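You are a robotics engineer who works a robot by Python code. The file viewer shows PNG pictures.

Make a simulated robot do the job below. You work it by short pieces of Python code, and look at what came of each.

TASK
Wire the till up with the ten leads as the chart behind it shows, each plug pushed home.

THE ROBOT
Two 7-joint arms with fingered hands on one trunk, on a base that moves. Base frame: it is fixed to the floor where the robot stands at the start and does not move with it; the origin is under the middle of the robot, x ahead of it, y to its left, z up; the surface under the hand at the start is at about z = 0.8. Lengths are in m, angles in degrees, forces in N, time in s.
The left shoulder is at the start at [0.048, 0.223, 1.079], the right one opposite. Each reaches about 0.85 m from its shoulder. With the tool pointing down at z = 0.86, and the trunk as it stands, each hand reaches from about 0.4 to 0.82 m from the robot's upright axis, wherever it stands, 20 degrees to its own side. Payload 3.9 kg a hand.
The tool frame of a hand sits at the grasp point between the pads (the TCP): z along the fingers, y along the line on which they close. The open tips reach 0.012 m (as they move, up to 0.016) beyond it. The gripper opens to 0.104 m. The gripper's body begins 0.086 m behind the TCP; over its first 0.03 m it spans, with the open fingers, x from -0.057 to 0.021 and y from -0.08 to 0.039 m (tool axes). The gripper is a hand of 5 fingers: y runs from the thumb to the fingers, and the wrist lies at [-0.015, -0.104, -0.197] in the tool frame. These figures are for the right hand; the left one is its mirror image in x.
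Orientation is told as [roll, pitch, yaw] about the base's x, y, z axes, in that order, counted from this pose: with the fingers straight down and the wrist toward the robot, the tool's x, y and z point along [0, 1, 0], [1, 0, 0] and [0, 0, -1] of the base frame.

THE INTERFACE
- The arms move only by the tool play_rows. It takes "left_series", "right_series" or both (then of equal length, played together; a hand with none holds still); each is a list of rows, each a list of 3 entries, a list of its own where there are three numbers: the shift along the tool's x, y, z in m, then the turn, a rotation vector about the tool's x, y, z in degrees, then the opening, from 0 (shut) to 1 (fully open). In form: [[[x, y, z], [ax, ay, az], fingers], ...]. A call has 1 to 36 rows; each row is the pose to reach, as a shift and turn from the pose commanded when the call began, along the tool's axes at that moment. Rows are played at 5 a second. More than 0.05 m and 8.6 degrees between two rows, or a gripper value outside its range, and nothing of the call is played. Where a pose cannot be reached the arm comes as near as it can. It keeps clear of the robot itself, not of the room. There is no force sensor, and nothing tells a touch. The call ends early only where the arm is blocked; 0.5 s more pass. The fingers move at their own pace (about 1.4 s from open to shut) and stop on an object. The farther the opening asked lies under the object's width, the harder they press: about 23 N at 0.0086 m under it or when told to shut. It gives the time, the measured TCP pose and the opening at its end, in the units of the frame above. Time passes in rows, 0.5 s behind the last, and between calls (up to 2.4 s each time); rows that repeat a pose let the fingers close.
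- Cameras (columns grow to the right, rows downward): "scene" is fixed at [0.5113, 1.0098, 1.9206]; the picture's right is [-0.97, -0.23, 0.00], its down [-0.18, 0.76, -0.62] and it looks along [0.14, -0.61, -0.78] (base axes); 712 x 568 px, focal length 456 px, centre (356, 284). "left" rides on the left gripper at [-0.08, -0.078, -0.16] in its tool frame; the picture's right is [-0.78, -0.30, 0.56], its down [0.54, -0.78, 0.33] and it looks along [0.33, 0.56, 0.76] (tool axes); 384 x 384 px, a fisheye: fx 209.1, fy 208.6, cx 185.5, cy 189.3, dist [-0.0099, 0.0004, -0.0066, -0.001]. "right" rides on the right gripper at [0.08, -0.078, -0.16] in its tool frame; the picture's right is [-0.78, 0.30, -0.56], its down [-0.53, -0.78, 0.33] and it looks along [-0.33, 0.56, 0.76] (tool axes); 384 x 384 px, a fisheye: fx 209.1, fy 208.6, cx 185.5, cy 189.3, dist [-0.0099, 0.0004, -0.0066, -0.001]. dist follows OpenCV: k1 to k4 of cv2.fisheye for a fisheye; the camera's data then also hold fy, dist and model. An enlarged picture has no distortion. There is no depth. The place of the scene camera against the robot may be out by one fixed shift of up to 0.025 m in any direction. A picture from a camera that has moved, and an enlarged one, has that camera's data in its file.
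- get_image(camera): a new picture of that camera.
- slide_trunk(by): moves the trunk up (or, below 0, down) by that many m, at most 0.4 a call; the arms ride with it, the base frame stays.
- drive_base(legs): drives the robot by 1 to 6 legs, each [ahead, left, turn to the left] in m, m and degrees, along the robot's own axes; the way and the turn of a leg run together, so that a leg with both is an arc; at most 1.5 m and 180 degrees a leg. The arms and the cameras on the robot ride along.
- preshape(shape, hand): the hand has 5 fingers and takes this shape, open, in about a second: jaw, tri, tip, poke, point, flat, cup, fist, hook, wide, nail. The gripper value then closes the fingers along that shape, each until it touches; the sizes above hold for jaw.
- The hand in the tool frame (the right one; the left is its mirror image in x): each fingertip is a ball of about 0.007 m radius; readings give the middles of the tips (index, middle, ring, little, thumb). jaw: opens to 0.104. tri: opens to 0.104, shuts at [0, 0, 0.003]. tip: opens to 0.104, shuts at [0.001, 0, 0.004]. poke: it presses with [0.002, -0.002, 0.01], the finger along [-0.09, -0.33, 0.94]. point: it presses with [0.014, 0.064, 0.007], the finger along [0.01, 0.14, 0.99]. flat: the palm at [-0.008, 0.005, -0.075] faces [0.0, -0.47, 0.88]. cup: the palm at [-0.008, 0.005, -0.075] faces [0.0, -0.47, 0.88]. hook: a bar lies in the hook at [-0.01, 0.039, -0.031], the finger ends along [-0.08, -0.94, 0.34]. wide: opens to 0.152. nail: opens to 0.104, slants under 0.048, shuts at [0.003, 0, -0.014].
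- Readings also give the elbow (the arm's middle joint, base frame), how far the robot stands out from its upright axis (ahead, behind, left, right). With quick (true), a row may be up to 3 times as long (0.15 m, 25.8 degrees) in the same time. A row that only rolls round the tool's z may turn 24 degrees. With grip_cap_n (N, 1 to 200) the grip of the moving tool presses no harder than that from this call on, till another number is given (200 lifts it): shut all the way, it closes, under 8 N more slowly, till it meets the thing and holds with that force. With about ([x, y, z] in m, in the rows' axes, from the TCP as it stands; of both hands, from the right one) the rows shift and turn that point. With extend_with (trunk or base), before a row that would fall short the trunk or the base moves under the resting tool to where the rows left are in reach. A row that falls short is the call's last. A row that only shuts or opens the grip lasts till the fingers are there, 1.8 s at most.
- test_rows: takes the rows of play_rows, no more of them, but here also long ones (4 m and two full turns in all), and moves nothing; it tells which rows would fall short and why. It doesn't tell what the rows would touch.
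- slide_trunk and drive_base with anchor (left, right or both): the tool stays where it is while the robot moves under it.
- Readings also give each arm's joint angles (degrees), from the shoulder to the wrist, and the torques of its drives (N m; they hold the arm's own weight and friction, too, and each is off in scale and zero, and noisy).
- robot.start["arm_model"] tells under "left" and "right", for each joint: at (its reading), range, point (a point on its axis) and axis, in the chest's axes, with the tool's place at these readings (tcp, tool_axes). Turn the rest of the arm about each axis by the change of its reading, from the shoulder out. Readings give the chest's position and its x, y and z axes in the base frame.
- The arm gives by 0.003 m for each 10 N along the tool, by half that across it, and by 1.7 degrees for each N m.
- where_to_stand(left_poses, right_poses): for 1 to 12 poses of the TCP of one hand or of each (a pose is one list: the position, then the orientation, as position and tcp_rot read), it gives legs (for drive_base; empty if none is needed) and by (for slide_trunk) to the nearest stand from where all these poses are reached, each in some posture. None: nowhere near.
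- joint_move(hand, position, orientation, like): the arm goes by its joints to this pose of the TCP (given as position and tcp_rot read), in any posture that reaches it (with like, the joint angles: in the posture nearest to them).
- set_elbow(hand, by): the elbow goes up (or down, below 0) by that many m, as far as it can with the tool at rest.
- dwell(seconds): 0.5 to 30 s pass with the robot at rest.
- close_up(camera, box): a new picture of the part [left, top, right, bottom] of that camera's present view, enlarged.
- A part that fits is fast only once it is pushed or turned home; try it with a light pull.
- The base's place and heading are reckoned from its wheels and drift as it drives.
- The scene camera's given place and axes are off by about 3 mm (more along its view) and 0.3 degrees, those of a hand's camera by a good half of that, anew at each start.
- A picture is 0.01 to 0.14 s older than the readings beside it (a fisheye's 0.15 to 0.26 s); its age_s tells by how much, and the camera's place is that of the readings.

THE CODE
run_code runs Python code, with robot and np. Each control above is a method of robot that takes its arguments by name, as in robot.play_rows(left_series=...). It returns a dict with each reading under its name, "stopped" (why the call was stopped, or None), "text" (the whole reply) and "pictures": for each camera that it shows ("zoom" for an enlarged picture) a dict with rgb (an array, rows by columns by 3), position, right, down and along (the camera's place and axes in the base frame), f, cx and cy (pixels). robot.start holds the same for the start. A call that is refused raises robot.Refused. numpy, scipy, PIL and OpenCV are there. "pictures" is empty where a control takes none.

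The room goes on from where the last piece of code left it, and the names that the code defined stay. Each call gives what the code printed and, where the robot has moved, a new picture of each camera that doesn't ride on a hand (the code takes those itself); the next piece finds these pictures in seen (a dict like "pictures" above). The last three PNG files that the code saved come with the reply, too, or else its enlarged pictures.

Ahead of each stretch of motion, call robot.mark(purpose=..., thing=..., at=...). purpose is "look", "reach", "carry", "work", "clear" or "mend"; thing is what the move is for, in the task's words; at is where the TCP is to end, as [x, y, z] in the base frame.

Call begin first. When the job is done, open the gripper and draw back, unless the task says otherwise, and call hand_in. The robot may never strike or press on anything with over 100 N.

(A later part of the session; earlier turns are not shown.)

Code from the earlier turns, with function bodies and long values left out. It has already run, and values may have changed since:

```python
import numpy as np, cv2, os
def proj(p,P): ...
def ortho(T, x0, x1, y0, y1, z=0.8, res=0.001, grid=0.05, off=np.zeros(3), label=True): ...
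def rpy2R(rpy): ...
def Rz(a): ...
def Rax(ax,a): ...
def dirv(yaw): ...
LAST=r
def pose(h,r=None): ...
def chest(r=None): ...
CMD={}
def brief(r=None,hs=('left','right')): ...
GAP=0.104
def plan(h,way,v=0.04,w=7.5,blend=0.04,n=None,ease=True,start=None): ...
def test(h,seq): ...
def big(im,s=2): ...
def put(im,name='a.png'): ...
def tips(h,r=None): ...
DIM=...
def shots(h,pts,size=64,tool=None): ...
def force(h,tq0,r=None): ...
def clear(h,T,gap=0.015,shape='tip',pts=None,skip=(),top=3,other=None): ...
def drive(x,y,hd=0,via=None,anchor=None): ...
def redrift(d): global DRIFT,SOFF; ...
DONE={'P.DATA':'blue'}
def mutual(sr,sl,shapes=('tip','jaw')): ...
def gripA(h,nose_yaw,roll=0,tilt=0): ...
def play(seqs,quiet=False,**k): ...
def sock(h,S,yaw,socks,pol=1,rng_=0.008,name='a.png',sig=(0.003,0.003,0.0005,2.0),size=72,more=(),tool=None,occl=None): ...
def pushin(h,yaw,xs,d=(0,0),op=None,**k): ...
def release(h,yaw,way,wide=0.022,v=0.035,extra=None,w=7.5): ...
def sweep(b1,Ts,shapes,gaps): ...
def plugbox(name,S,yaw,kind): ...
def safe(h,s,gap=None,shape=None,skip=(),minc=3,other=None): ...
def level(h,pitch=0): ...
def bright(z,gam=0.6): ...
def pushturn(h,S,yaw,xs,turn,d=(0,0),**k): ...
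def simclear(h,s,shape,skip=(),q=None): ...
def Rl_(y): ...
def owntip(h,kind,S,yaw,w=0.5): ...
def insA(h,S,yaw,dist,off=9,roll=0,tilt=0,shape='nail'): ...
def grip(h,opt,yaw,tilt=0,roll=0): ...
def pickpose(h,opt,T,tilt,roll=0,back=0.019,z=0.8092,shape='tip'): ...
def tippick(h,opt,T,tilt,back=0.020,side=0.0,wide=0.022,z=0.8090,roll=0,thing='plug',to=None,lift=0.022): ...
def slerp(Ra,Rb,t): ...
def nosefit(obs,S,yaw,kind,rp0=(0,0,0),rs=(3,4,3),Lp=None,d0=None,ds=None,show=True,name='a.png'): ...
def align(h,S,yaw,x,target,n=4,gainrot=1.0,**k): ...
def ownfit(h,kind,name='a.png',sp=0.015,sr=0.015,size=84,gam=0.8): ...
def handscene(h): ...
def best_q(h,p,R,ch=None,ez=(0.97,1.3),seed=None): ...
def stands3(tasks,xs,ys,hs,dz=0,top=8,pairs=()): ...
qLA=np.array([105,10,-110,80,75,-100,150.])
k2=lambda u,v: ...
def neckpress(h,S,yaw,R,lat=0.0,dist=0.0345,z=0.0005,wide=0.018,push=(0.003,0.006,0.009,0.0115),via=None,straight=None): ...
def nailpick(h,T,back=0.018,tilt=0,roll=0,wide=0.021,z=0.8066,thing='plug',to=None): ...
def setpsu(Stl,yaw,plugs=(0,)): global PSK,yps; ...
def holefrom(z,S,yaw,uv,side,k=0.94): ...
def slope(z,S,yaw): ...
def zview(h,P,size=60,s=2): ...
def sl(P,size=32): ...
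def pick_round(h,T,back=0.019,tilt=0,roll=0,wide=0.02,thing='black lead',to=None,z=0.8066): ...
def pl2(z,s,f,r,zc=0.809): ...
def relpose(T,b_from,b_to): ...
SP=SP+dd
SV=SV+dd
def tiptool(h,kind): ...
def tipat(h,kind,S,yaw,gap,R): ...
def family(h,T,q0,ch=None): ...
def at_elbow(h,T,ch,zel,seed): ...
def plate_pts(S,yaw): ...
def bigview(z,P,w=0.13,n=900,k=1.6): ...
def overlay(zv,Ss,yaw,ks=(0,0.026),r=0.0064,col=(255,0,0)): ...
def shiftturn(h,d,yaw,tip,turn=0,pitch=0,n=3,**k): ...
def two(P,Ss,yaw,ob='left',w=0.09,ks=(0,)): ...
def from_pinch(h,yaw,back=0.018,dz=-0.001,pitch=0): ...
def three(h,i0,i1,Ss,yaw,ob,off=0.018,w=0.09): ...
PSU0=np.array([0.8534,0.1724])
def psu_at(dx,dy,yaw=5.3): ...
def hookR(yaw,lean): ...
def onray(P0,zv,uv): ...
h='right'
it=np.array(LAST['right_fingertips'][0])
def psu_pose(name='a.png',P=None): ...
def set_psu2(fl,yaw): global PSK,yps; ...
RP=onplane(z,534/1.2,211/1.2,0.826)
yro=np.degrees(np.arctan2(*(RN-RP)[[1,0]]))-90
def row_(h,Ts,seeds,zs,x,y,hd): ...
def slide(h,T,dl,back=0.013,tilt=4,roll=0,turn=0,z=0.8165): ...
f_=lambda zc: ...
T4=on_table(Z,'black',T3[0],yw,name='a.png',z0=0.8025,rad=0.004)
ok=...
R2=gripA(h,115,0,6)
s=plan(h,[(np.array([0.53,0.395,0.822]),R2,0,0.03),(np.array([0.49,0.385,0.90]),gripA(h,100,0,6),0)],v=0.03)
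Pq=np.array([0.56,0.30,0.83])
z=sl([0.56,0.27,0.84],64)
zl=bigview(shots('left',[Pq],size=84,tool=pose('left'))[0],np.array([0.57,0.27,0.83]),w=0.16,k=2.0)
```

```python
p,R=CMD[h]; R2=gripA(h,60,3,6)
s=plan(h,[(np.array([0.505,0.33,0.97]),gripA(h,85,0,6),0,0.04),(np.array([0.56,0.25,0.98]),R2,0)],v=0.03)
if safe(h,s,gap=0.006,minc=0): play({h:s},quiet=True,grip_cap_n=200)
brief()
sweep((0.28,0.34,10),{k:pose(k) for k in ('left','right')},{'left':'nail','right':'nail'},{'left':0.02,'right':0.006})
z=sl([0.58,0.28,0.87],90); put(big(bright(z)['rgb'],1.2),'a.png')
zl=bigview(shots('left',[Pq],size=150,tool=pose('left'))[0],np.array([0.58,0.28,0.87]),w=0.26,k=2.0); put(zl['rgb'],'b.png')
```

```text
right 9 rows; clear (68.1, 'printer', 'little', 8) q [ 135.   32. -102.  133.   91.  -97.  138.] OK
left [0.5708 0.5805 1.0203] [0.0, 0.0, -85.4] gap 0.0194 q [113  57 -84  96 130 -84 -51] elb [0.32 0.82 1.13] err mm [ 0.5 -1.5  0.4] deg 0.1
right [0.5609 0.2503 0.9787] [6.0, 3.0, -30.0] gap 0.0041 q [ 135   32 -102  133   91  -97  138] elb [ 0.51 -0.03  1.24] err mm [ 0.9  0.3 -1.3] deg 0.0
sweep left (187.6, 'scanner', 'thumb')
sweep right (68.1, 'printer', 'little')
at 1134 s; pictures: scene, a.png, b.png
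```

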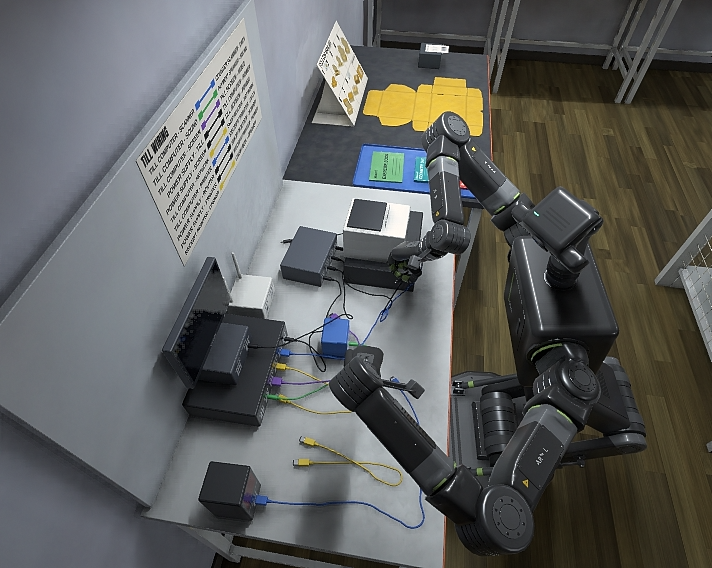

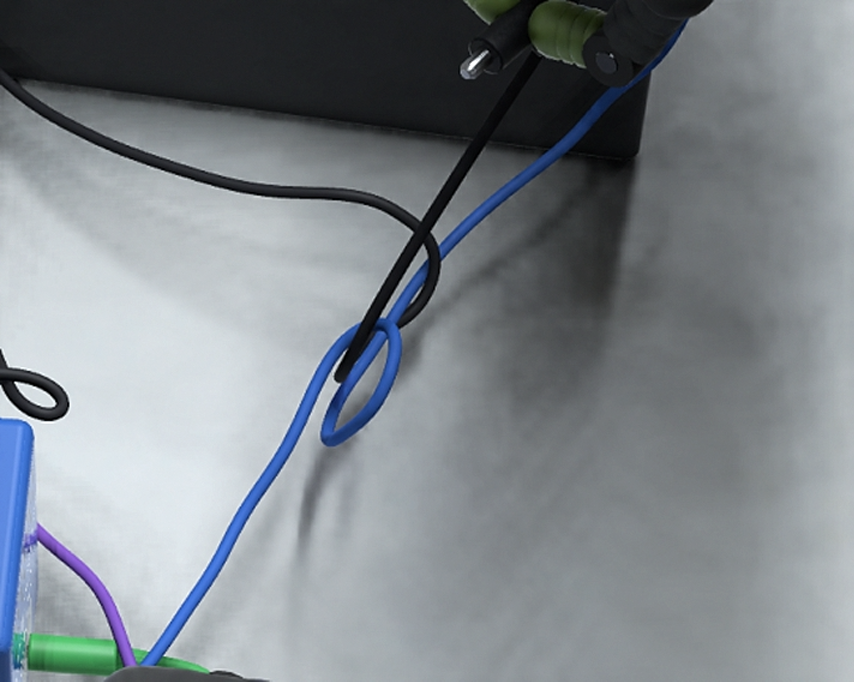

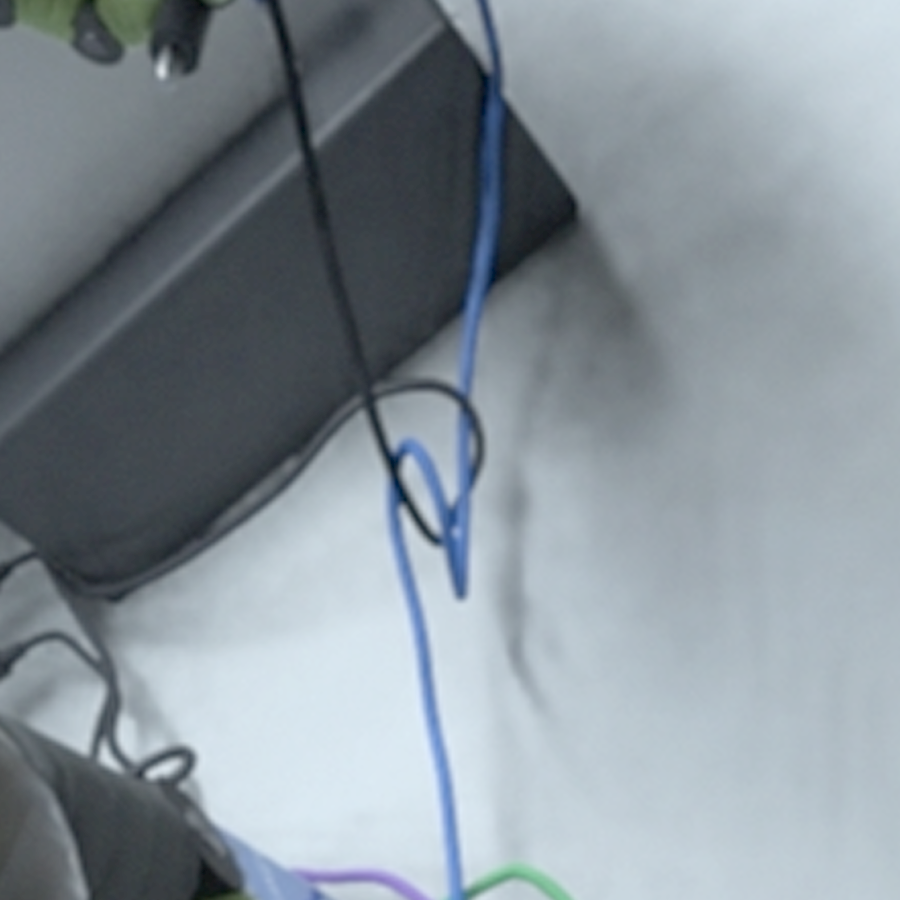

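```python
drive(0.28,0.34,10); p,R=CMD[h]
s=plan(h,[(np.array([0.76,0.265,0.96]),gripA(h,15,10,8),0)],v=0.025)
if safe(h,s,gap=0.006,minc=0): play({h:s},quiet=True)
brief()
z=sl([0.66,0.28,0.87],120); put(big(bright(z)['rgb'],1.3),'a.png')
zl=bigview(shots('left',[np.array([0.66,0.28,0.87])],size=150,tool=pose('left'))[0],np.array([0.66,0.28,0.87]),w=0.32,k=2.0); put(zl['rgb'],'b.png')
To=ownfit(h,'black',name='c.png')
```

```text
base [0.2823, 0.343, 9.6] None
right 9 rows; clear (79.4, 'printer', 'palm', 8) q [ 129.   30. -110.  110.   98. -101.  161.] OK
left [0.6836 0.6209 1.0207] [0.1, 0.0, -85.9] gap 0.0194 q [112  57 -84  96 130 -84 -51] elb [0.43 0.86 1.13] err mm [ 0.  -0.8  1.5] deg 0.0
right [0.7607 0.2644 0.9593] [7.9, 10.2, -75.0] gap 0.0041 q [ 131   30 -113  110   99  -99  160] elb [0.64 0.03 1.23] err mm [ 0.7 -0.6 -0.7] deg 0.2
black front [0.7785 0.2702 0.9739] rpy [16.  -2.2 15.5] (227, 0.2) pinch in plug frame [-17.   -0.1   1.4]
at 1138 s; pictures: scene, a.png, b.png, c.png
```

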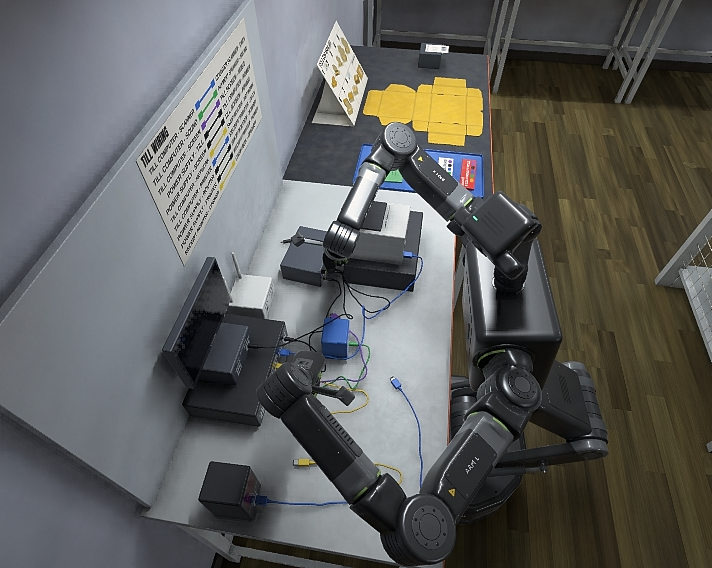

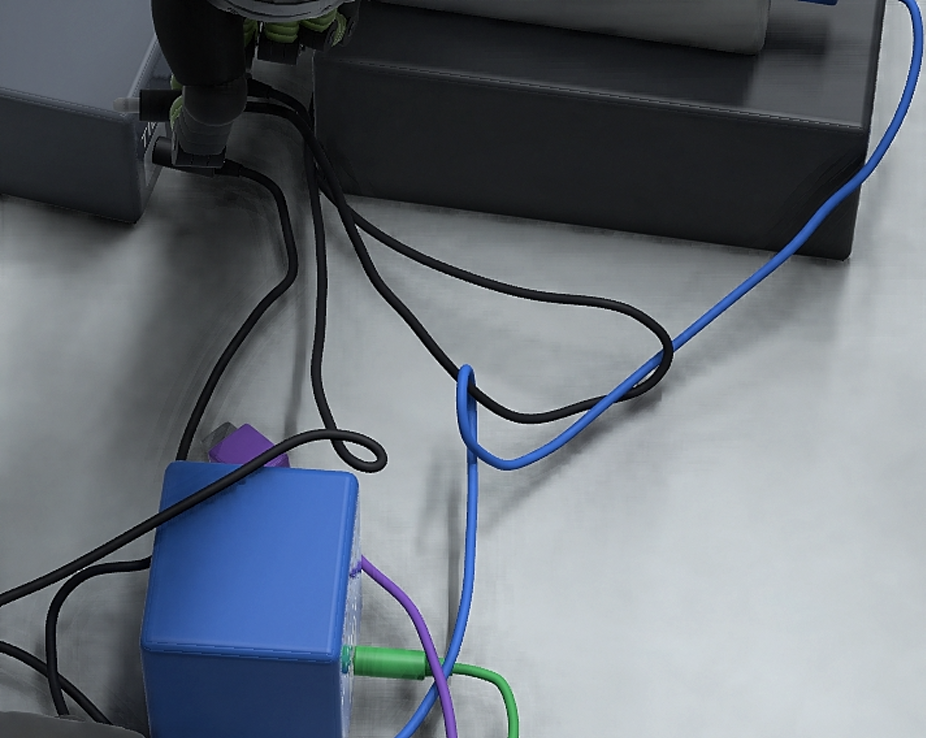

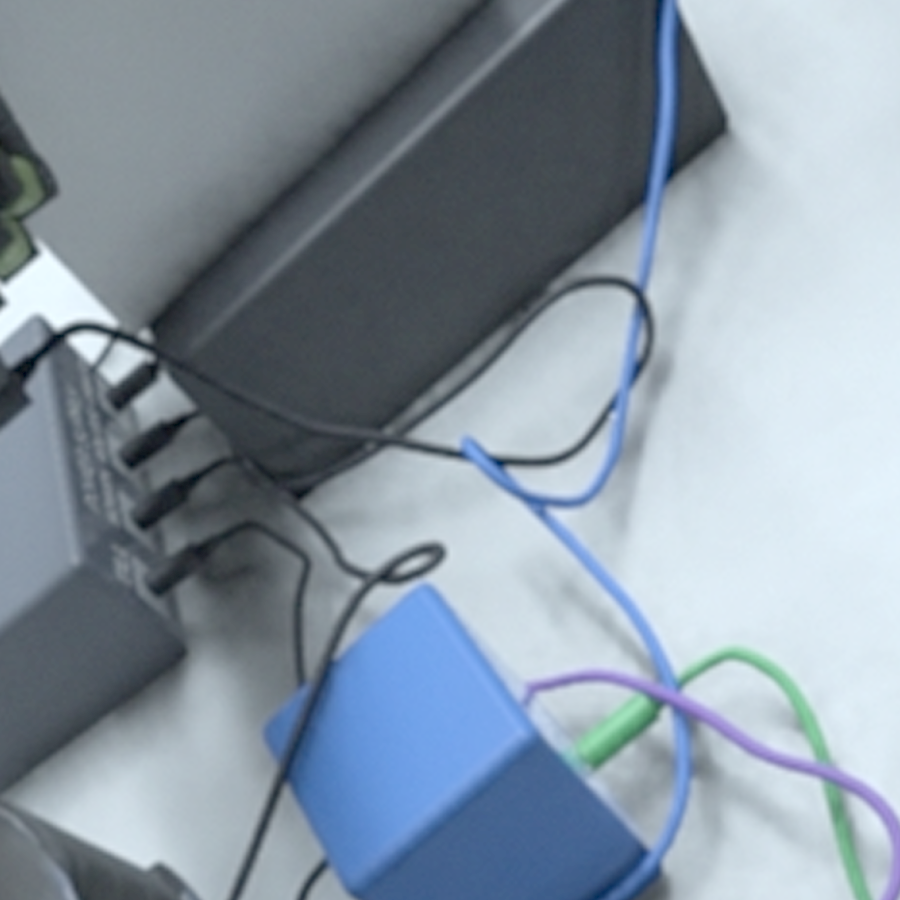

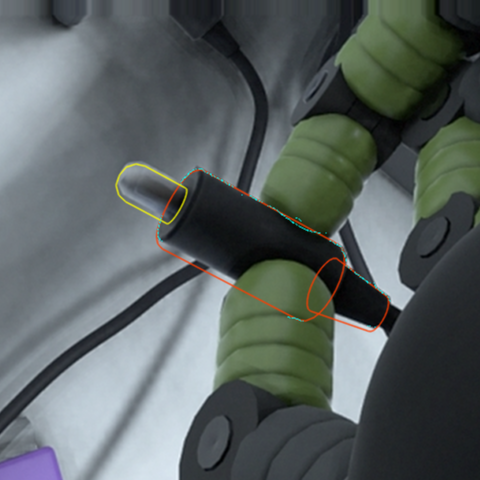

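```python
S2,y2,Zs=sock('right',RP,yro,[(0,'black'),(-0.0555,'yellow')],pol=-1,rng_=0.012,name='a.png',tool=pose('right')); print(S2,y2)
Pp=To[0]-To[1][:,0]*0.01
zl=bigview(shots('left',[Pp],size=48,tool=pose('left'))[0],Pp,w=0.08,n=600,k=2.4); zs_=bigview(sl(Pp,32),Pp,w=0.08,n=600,k=2.6)
def axis_overlay(zv,T,kind='black'):
    im=zv['rgb'].copy(); a=T[1][:,0]
    cv2.polylines(im,[np.round(proj(zv,np.array([T[0]+a*DIM[kind]['Ln'],T[0]-a*0.036]))*8).astype(np.int32)],False,(255,255,0),1,cv2.LINE_AA,3); return im
put(np.hstack([axis_overlay(zs_,To),axis_overlay(zl,To)]),'b.png')
```

```text
face [0.9451 0.2726 0.8272] yaw 6.5 moved mm [-0.5  0.7  1.2] n 837 rms 0.15
[0.9451 0.2726 0.8272] 6.523628701638113
at 1138 s; pictures: a.png, b.png
```

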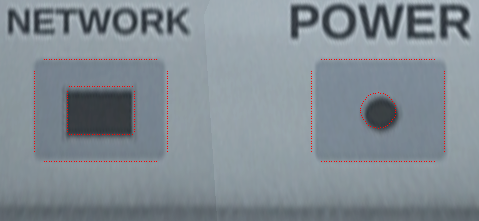

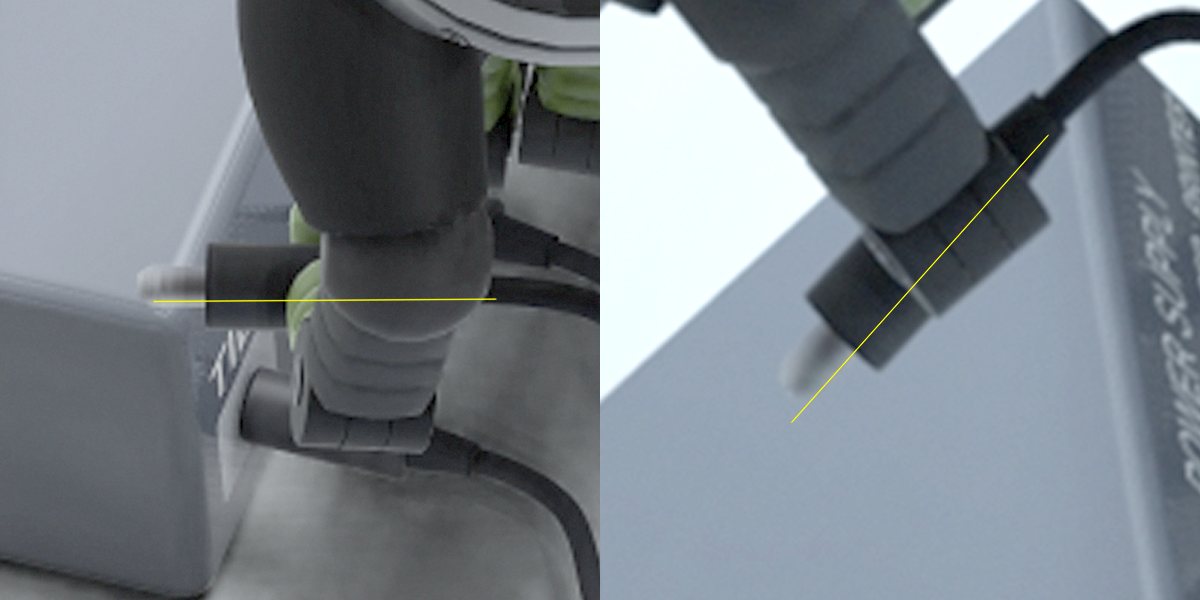

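```python
dd=np.array([0.0004,0.005,0]); redrift(dd); SP=SP+dd; SV=SV+dd; PSK=[x+dd for x in PSK]
yro=6.0; RP=np.array([0.9451,0.2722,0.8268]); RN=RP+dirv(yro+90)*0.056
from_pinch(h,15.5,0.0175,dz=-0.001,pitch=-4.5)
Rg=gripA(h,yro-3,13,5); Tg=tipat(h,'black',RP,yro,0.012,Rg); Te=tipat(h,'black',RP,yro,-0.014,Rg); print(Tg[0],clear(h,Tg,0.006,'nail',top=4),clear(h,Te,0.006,'nail',top=4))
s=plan(h,[(np.array([0.86,0.27,0.90]),Rg,0,0.04),(Tg[0]+[-0.008,0,0.02],Rg,0)],v=0.025)
print(simclear(h,s,'nail'),test(h,s)[:30])
play({h:s},quiet=True); brief()
z=sl([0.72,0.28,0.85],140); put(big(bright(z)['rgb'],1.3),'a.png')
zl=bigview(shots('left',[np.array([0.70,0.28,0.85])],size=150,tool=pose('left'))[0],np.array([0.70,0.28,0.85]),w=0.36,k=2.0); put(zl['rgb'],'b.png')
To=ownfit(h,'black',name='c.png')
```

```text
drift now [-0.0099  0.0089  0.    ]
[0.9034 0.2701 0.8127] [(17.1, 'table', 'index'), (22.2, 'psu', 'middle'), (30.8, 'router', 'index'), (45.6, 'ant1', 'cam')] [(5.3, 'router', 'thumb'), (17.1, 'table', 'index'), (26.0, 'psu', 'middle'), (27.2, 'ant1', 'cam')]
((24.8, 'psu', 'index', 9, np.float64(0.1)), array([ 111.,   19., -119.,   73.,   93.,  -89.,  150.]), array([0.689, 0.094, 1.139]), np.float64(0.2)) every row is in reach
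right fi
left [0.6838 0.6212 1.0206] [0.1, 0.0, -85.9] gap 0.0194 q [113  57 -84  97 130 -84 -51] elb [0.43 0.86 1.13] err mm [ 0.2 -0.5  1.4] deg 0.0
right [0.8958 0.2695 0.8318] [4.8, 13.1, -87.2] gap 0.0041 q [ 112   20 -119   74   94  -89  150] elb [0.69 0.09 1.14] err mm [ 0.4 -0.6 -0.9] deg 0.3
black front [0.9152 0.2711 0.8462] rpy [ 3.  -1.6  4.9] (283, 0.27) pinch in plug frame [-17.   -0.5   1.3]
at 1141 s; pictures: scene, a.png, b.png, c.png
```

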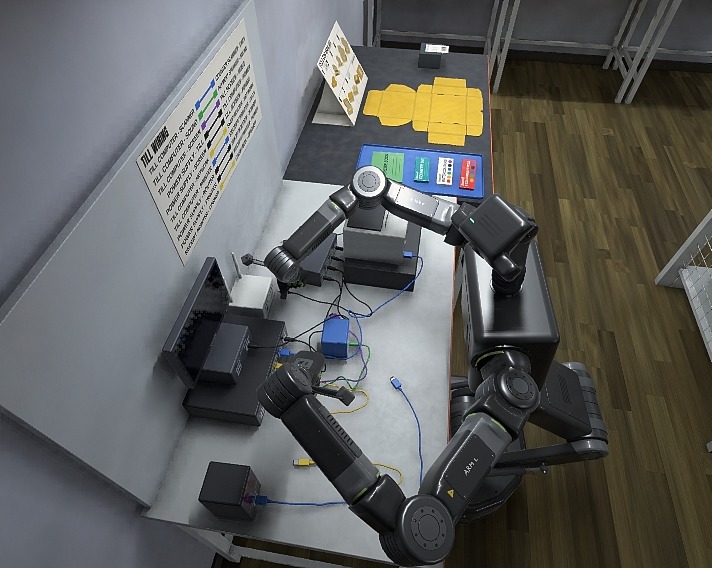

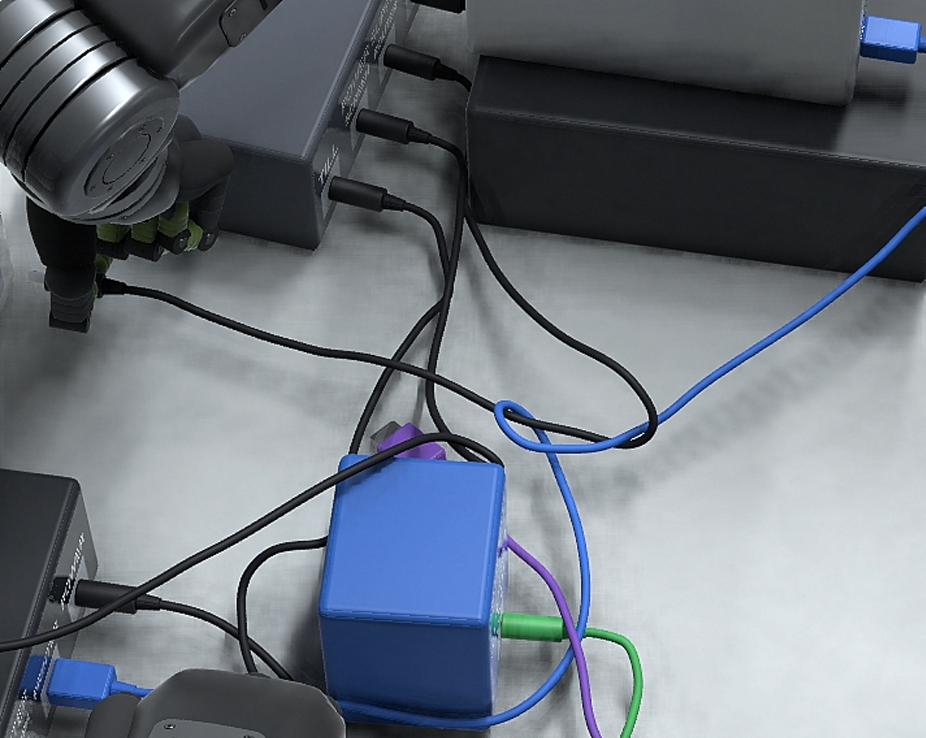

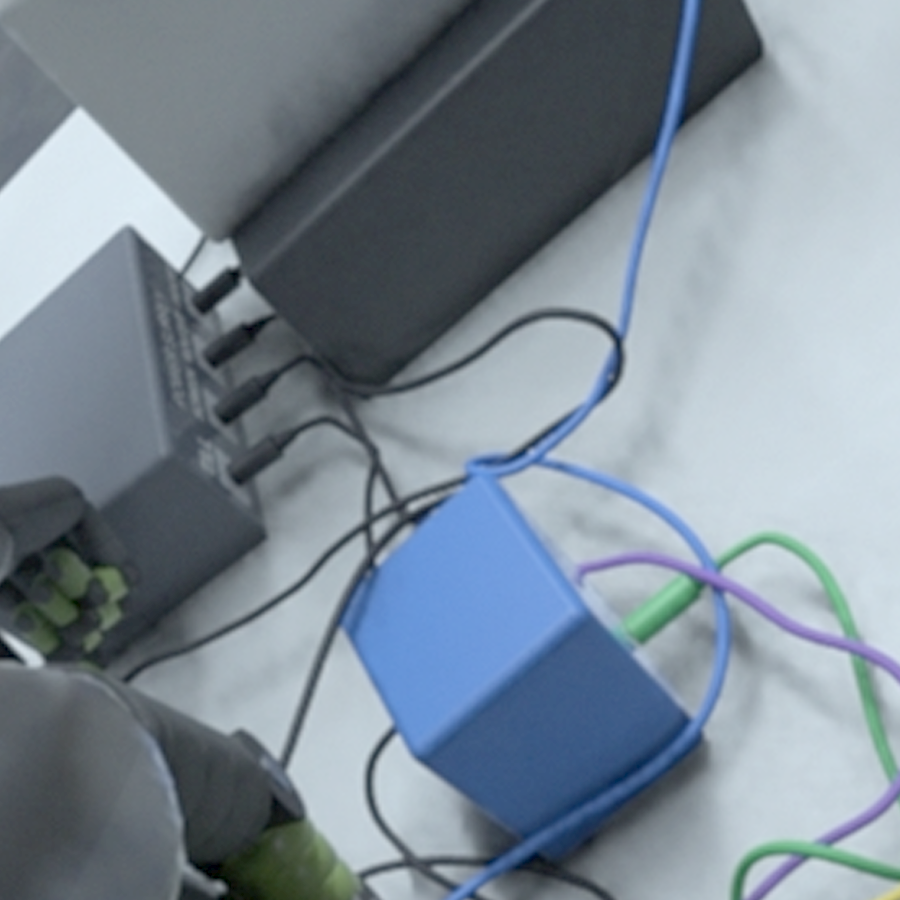

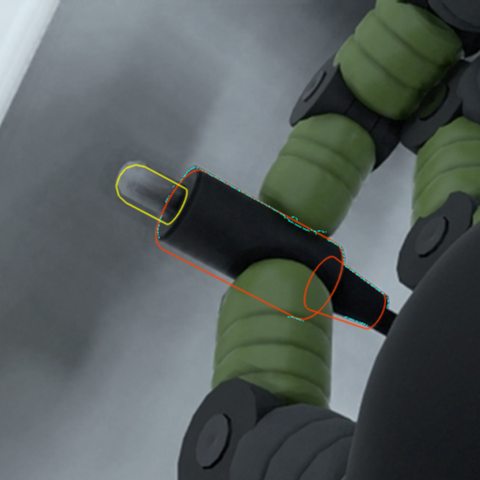

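```python
Tg=tipat(h,'black',RP,yro,0.010,Rg)
play({h:plan(h,[(Tg[0],Rg,0)],n=4)},quiet=True); brief()
P=RP-dirv(yro)*0.012
zs_=bigview(sl(P,28),P,w=0.07,n=700,k=2.4); zo=bigview(shots(h,[P],size=90,tool=pose(h))[0],P,w=0.07,n=700,k=1.9)
put(np.hstack([overlay(zs_,[RP],yro,ks=(0,),r=0.003),overlay(zo,[RP],yro,ks=(0,),r=0.003)]),'a.png'); print(proj(zs_,RP),proj(zo,RP),np.round(owntip(h,'black',RP,yro)*1000,1))
```

```text
left [0.6837 0.621  1.0206] [0.1, 0.0, -85.9] gap 0.0194 q [113  57 -84  97 130 -84 -51] elb [0.43 0.86 1.13] err mm [ 0.1 -0.7  1.4] deg 0.0
right [0.9061 0.2681 0.8105] [4.8, 13.1, -87.2] gap 0.0041 q [ 109   18 -120   70   92  -87  148] elb [0.69 0.1  1.12] err mm [ 0.3 -1.3 -2.5] deg 0.3
[230.8278 337.9846] [241.3586 296.5413] [-9.9 -0.7 -1.3]
at 1142 s; pictures: scene, a.png
```

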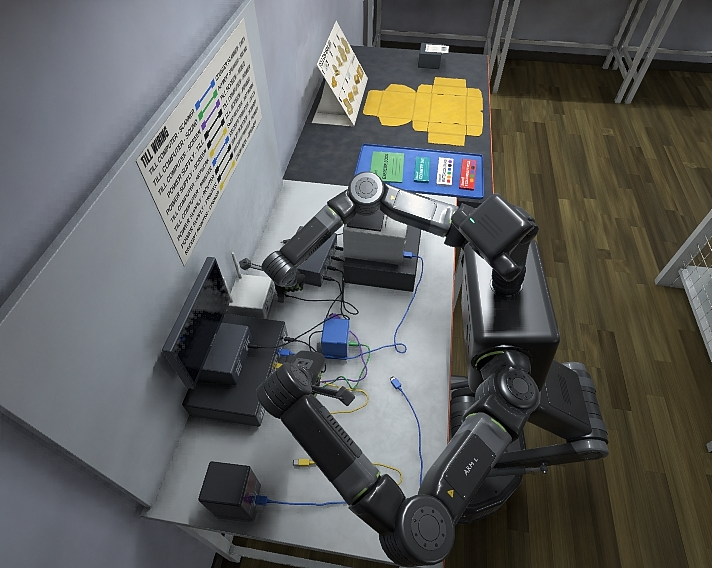

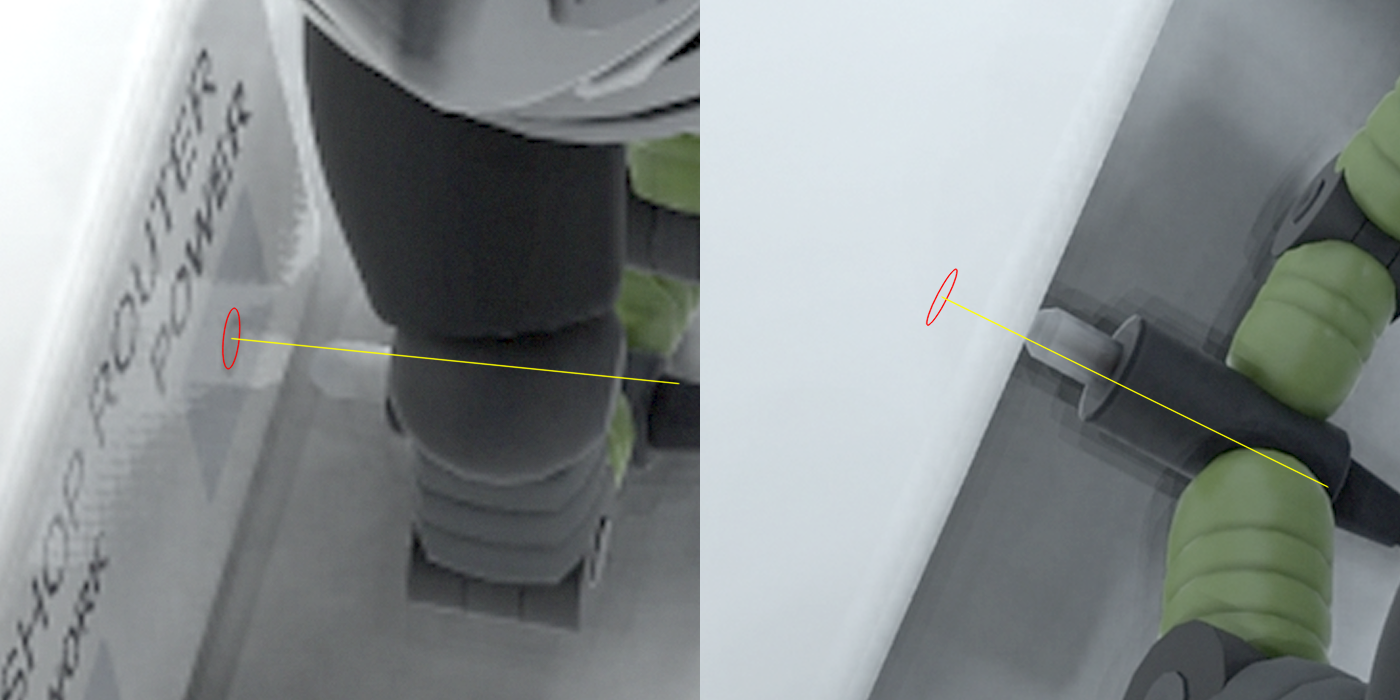

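```python
zc=shots(h,[np.array([0.955,0.26,0.86])],size=130,tool=pose(h))[0]
a=ortho([Zs[0]],0.92,0.98,0.225,0.305,z=0.866,res=0.00013,grid=0.01); b=ortho([zc],0.92,0.98,0.225,0.305,z=0.866,res=0.00013,grid=0.01)
put(np.hstack([a,b]),'a.png'); print(tips(h)[[0,4]],Zs[0]['position'],zc['position'])
```

```text
[[0.9105 0.2578 0.8207]
 [0.9077 0.2762 0.8289]] [0.8018 0.3263 1.1429] [0.969  0.3118 0.9931]
at 1142 s; pictures: a.png
```

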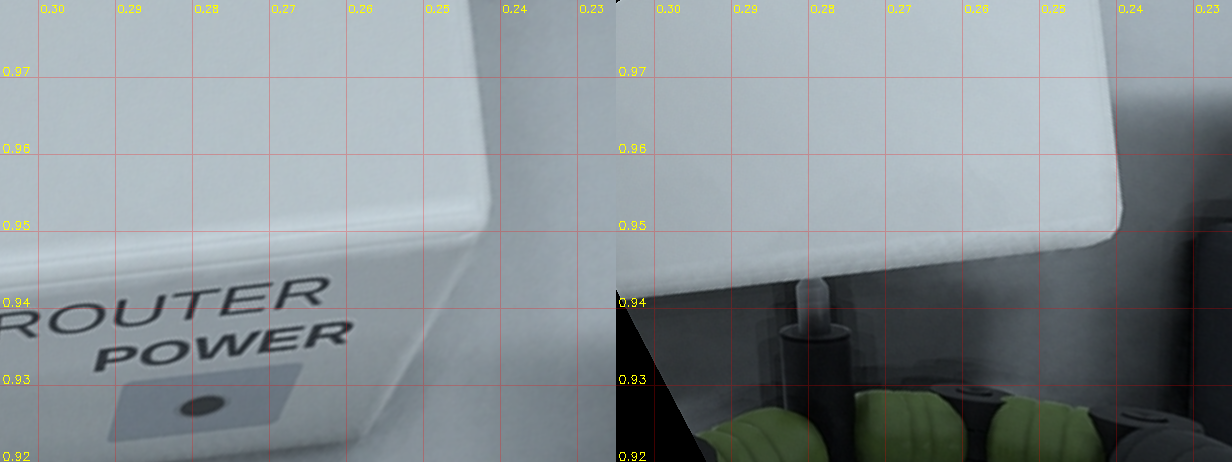

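```python
robot.mark(purpose='work',thing='black plug into router POWER',at=[float(x) for x in CMD[h][0]+dirv(yro)*0.02])
pa=pose(h)[0].copy()
shiftturn(h,[0.0055,-0.0008,0.0016],yro,RP-dirv(yro)*0.009,turn=-1.5); brief(); print(np.round(Rz(yro).T@(pose(h)[0]-pa)*1000,1))
zs_=bigview(sl(P,28),P,w=0.07,n=700,k=2.0); put(overlay(zs_,[RP],yro,ks=(0,),r=0.003),'a.png')
```

```text
left [0.6838 0.6212 1.0206] [0.1, 0.0, -85.9] gap 0.0194 q [113  57 -84  97 130 -84 -51] elb [0.43 0.86 1.13] err mm [ 0.2 -0.5  1.4] deg 0.0
right [0.9108 0.2697 0.812 ] [4.5, 12.9, -88.5] gap 0.0041 q [ 109   17 -119   68   93  -88  148] elb [0.69 0.11 1.12] err mm [-0.5 -0.2 -2.6] deg 0.5
[4.8 1.1 1.5]
at 1143 s; pictures: scene, a.png
```

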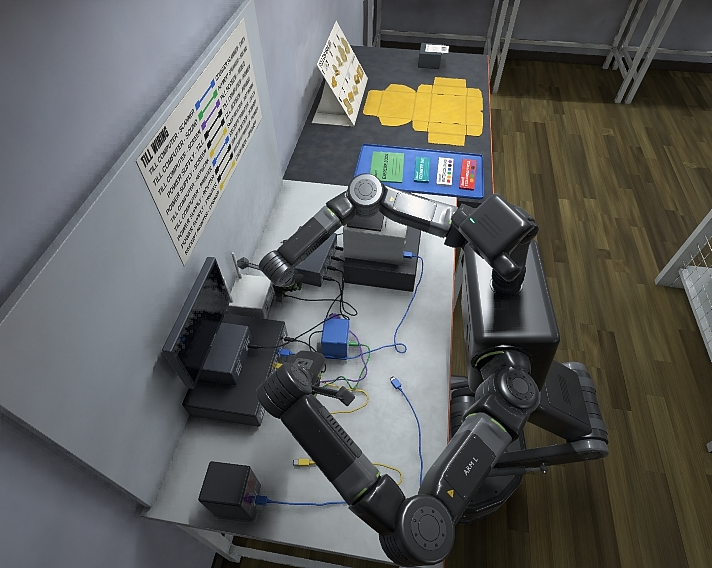

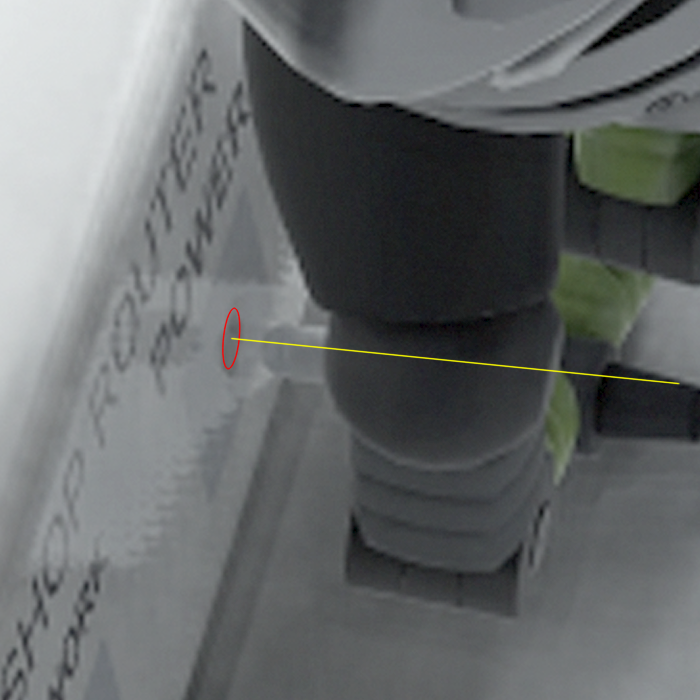

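```python
tq0=np.array(LAST[h+'_joint torques']); Q=Rz(yro)
pushin(h,yro,[0.003,0.006,0.009,0.012],d=(-0.0003,0.0)); brief()
zs_=bigview(sl(P,28),P,w=0.07,n=700,k=2.0); put(overlay(zs_,[RP],yro,ks=(0,0.026,0.036),r=0.003),'a.png')
```

```text
force [ 8.9 -0.6 -0.7] moved mm [8.9 0.1 0. ] lag mm [-3.7  0.2 -2.6] tips [0.0049, 0.0079, -0.0119] [0.0024, -0.0115, -0.0161]
left [0.6821 0.6212 1.0187] [0.1, 0.0, -85.9] gap 0.0194 q [113  57 -84  96 130 -84 -51] elb [0.43 0.86 1.13] err mm [-1.5 -0.5 -0.5] deg 0.0
right [0.9196 0.2707 0.812 ] [4.4, 12.9, -88.5] gap 0.0039 q [ 108   16 -120   64   94  -87  145] elb [0.69 0.11 1.12] err mm [-3.7 -0.2 -2.6] deg 0.6
at 1144 s; pictures: scene, a.png
```

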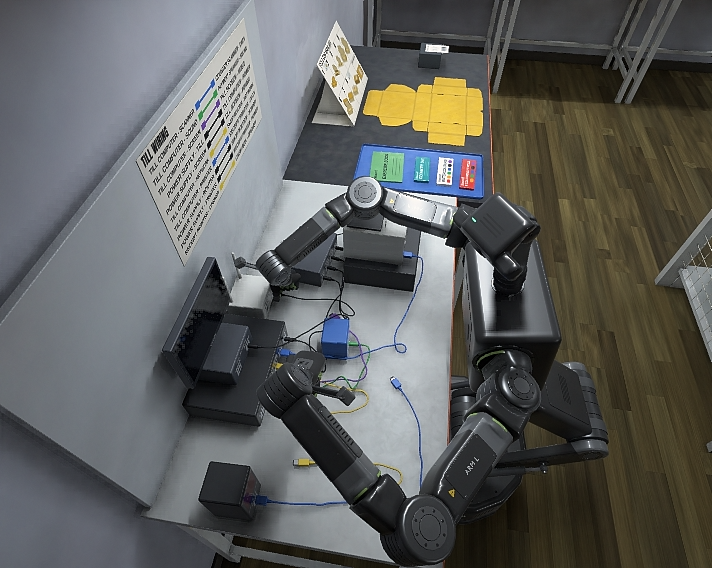

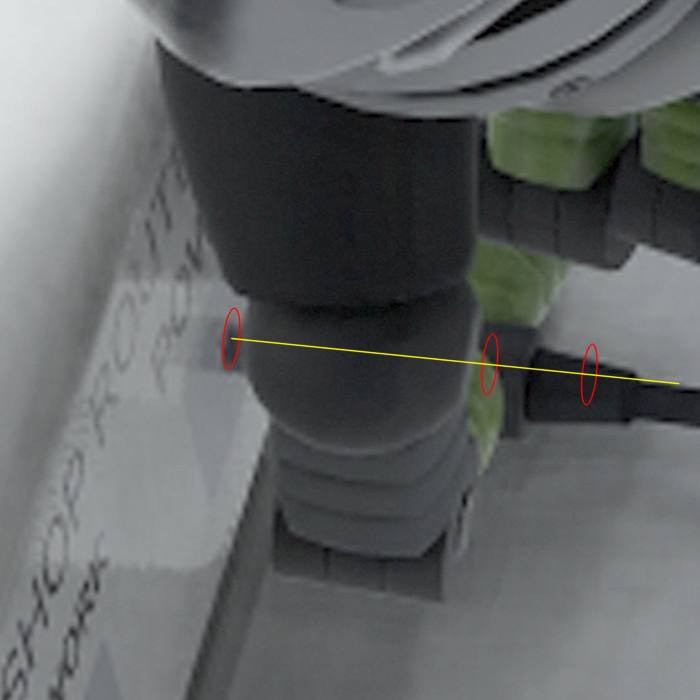

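```python
pushturn(h,RP,yro,[0.002,0.004,0.006,0.008,0.01],-1.5,d=(0,0.0008)); print(np.round(Q.T@force(h,tq0),1)); brief()
zs_=bigview(sl(P,28),P,w=0.07,n=700,k=2.0); put(overlay(zs_,[RP],yro,ks=(0,0.026,0.036),r=0.003),'a.png')
```

```text
force [ 6.9 -2.1  0.4] moved mm [7.5 0.1 0.3] lag mm [-6.2 -0.4 -3.1] tips [0.0049, 0.0079, -0.0119] [0.0004, -0.0108, -0.0161]
[15.8 -2.9  0. ]
left [0.6816 0.6214 1.0189] [0.1, 0.0, -85.9] gap 0.0194 q [113  57 -84  96 130 -84 -51] elb [0.44 0.86 1.12] err mm [-2.  -0.3 -0.3] deg 0.0
right [0.927  0.2716 0.8123] [4.8, 12.9, -89.7] gap 0.0037 q [ 107   14 -120   60   94  -88  144] elb [0.69 0.12 1.12] err mm [-6.2 -1.  -3.1] deg 0.4
at 1146 s; pictures: scene, a.png
```

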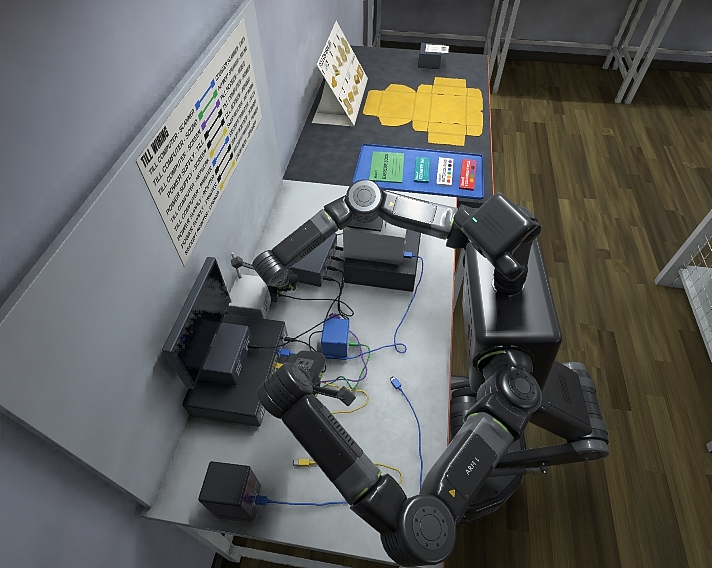

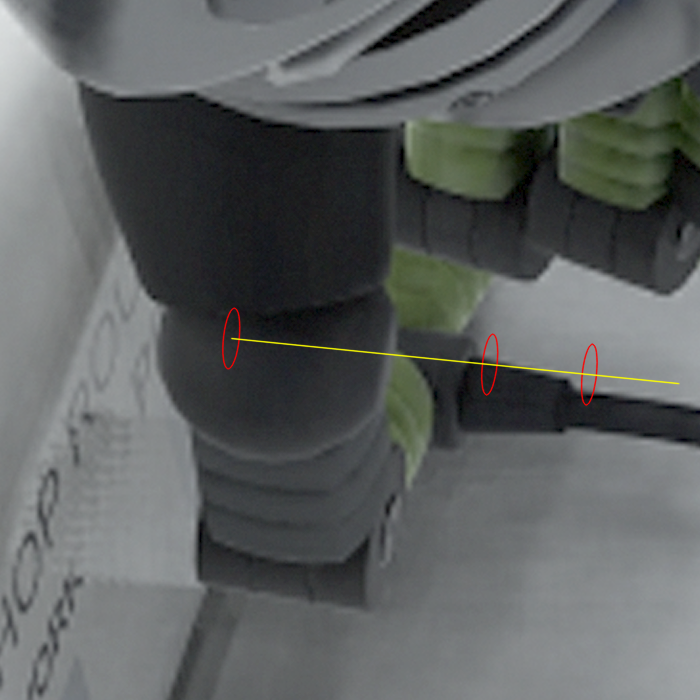

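```python
pushturn(h,RP,yro,[0.0015,0.003],0); print(np.round(Q.T@force(h,tq0),1))
robot.mark(purpose='clear',thing='black plug in router POWER',at=[0.88,0.22,0.93])
p,R=CMD[h]
s=release(h,yro,[(np.array([0.905,0.26,0.885]),Rz(6)@R,0.016/GAP,0.02),(np.array([0.885,0.21,0.93]),Rz(20)@R,0.016/GAP)],wide=0.016)
print(min(clear(h,x[:2],x[2]*GAP,'nail',top=1)[0] for x in s[2:]),test(h,s)[:40])
play({h:s},quiet=True); brief()
zs_=bigview(sl(P,36),P+dirv(yro+90)*0.015,w=0.1,n=900,k=2.0); put(overlay(zs_,[RP],yro,ks=(0,0.026,0.036),r=0.003),'a.png')
```

```text
force [3.  0.4 0.1] moved mm [ 1.5  1.3 -0.1] lag mm [-7.7  1.  -3.2] tips [0.0049, 0.0079, -0.0119] [-0.0004, -0.0099, -0.0158]
[18.7 -2.5  0.1]
(10.4, 'router', 'thumb') every row is in reach
right fingertips a
left [0.683  0.6216 1.0206] [0.0, 0.0, -85.9] gap 0.0194 q [113  57 -84  96 130 -84 -51] elb [0.44 0.86 1.13] err mm [-0.6 -0.1  1.4] deg 0.1
right [0.8851 0.2093 0.9278] [4.6, 13.0, -70.1] gap 0.0165 q [ 124   32 -118   86   92  -90  130] elb [0.65 0.02 1.2 ] err mm [ 0.1 -0.7 -2.2] deg 0.4
at 1149 s; pictures: scene, a.png
```

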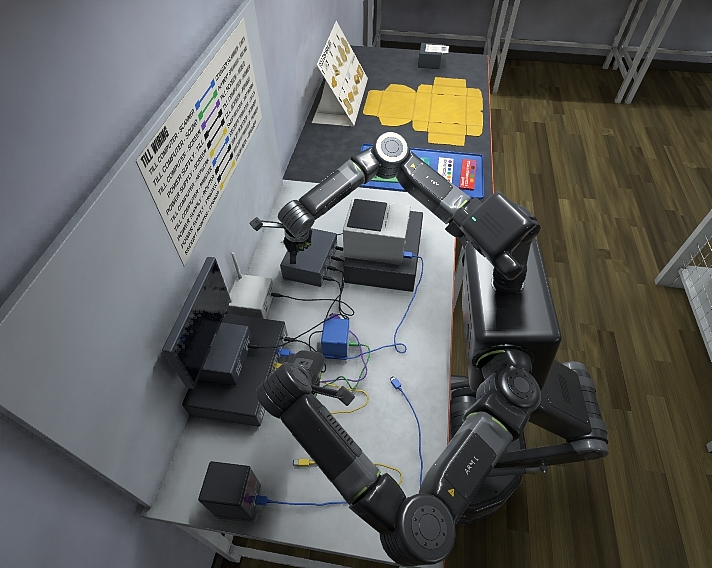

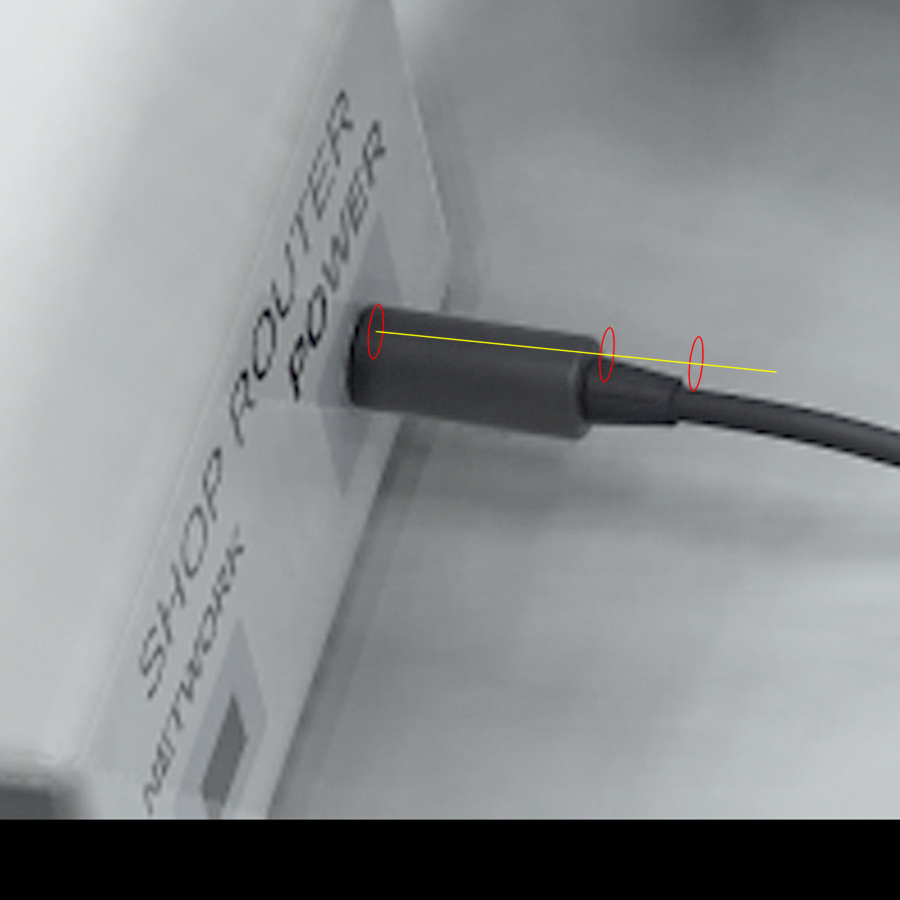

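```python
DONE['RT.POWER']='black'; RP=RP+np.array([0.0015,0.003,0]); RN=RN+np.array([0.0015,0.003,0]); plugbox('rtpow',RP,yro,'black'); PSU0=PSU0+dd[:2]
Pq=np.array([0.88,0.0,0.82])
zr=shots(h,[Pq],size=200,tool=pose(h))[0]; put(big(bright(zr)['rgb'],2),'b.png')
z=sl([0.88,0.05,0.84],130); put(np.clip(ortho([z],0.72,1.04,-0.16,0.26,z=0.871,res=0.0005,grid=0.02)*1.4,0,255),'a.png')
```

```text
at 1149 s; pictures: b.png, a.png
```

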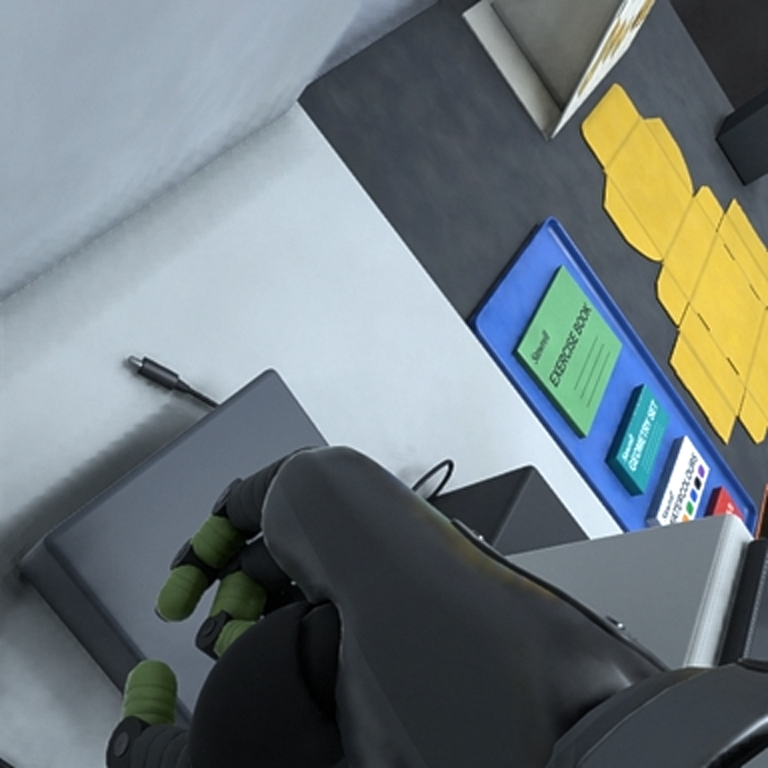

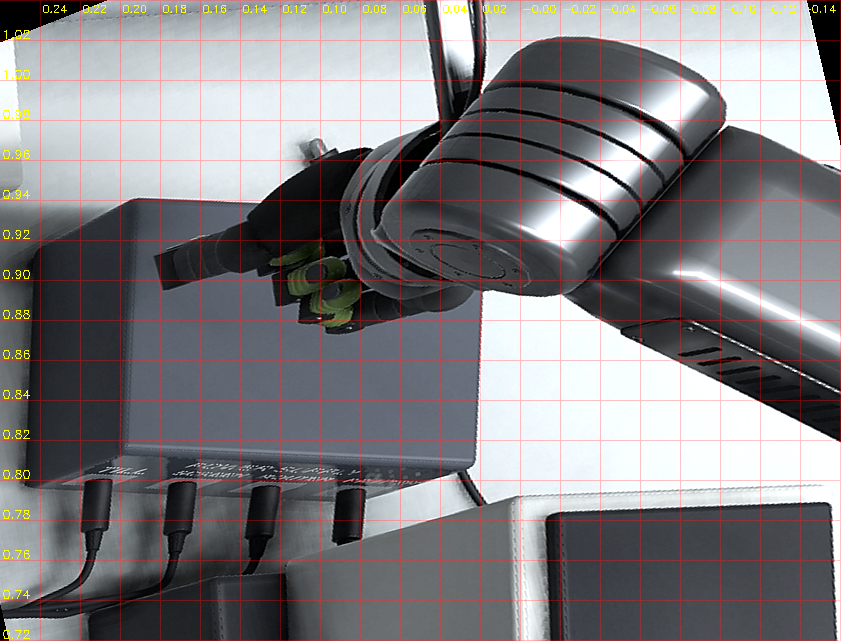

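```python
set_psu2((0.8155,0.198),-2.8)
for yw in (-90,-70,-50):
    Rk=Rax(dirv(yw+90),22)@rpy2R([0,0,yw]); Pk=np.array([0.876,0.008,0.856]); Tk=(Pk-Rk@it,Rk)
    o=[at_elbow(h,Tk,chest(),ze,qLA) for ze in (1.12,1.16,1.2)]
    print(yw,np.round(Tk[0],3),clear(h,Tk,0.095,'tip',top=3),[(round(a[1]),np.round(a[0][[2,6]]).tolist()) for a in o])
```

```text
-90 [0.875 0.058 0.88 ] [(1.7, 'psu', 'index'), (48.6, 'table', 'index'), (61.5, 'printer', 'palm')] [(47, [-106.0, 128.0]), (76, [-125.0, 128.0]), (87, [-142.0, 126.0])]
-70 [0.858 0.055 0.88 ] [(1.6, 'psu', 'index'), (48.6, 'table', 'index'), (53.7, 'printer', 'palm')] [(57, [-108.0, 110.0]), (71, [-127.0, 111.0]), (80, [-143.0, 110.0])]
-50 [0.843 0.046 0.88 ] [(1.7, 'psu', 'index'), (41.1, 'printer', 'wrist'), (48.6, 'table', 'index')] [(58, [-110.0, 91.0]), (68, [-130.0, 92.0]), (73, [-146.0, 91.0])]
at 1149 s; pictures: none, as the robot has not moved
```

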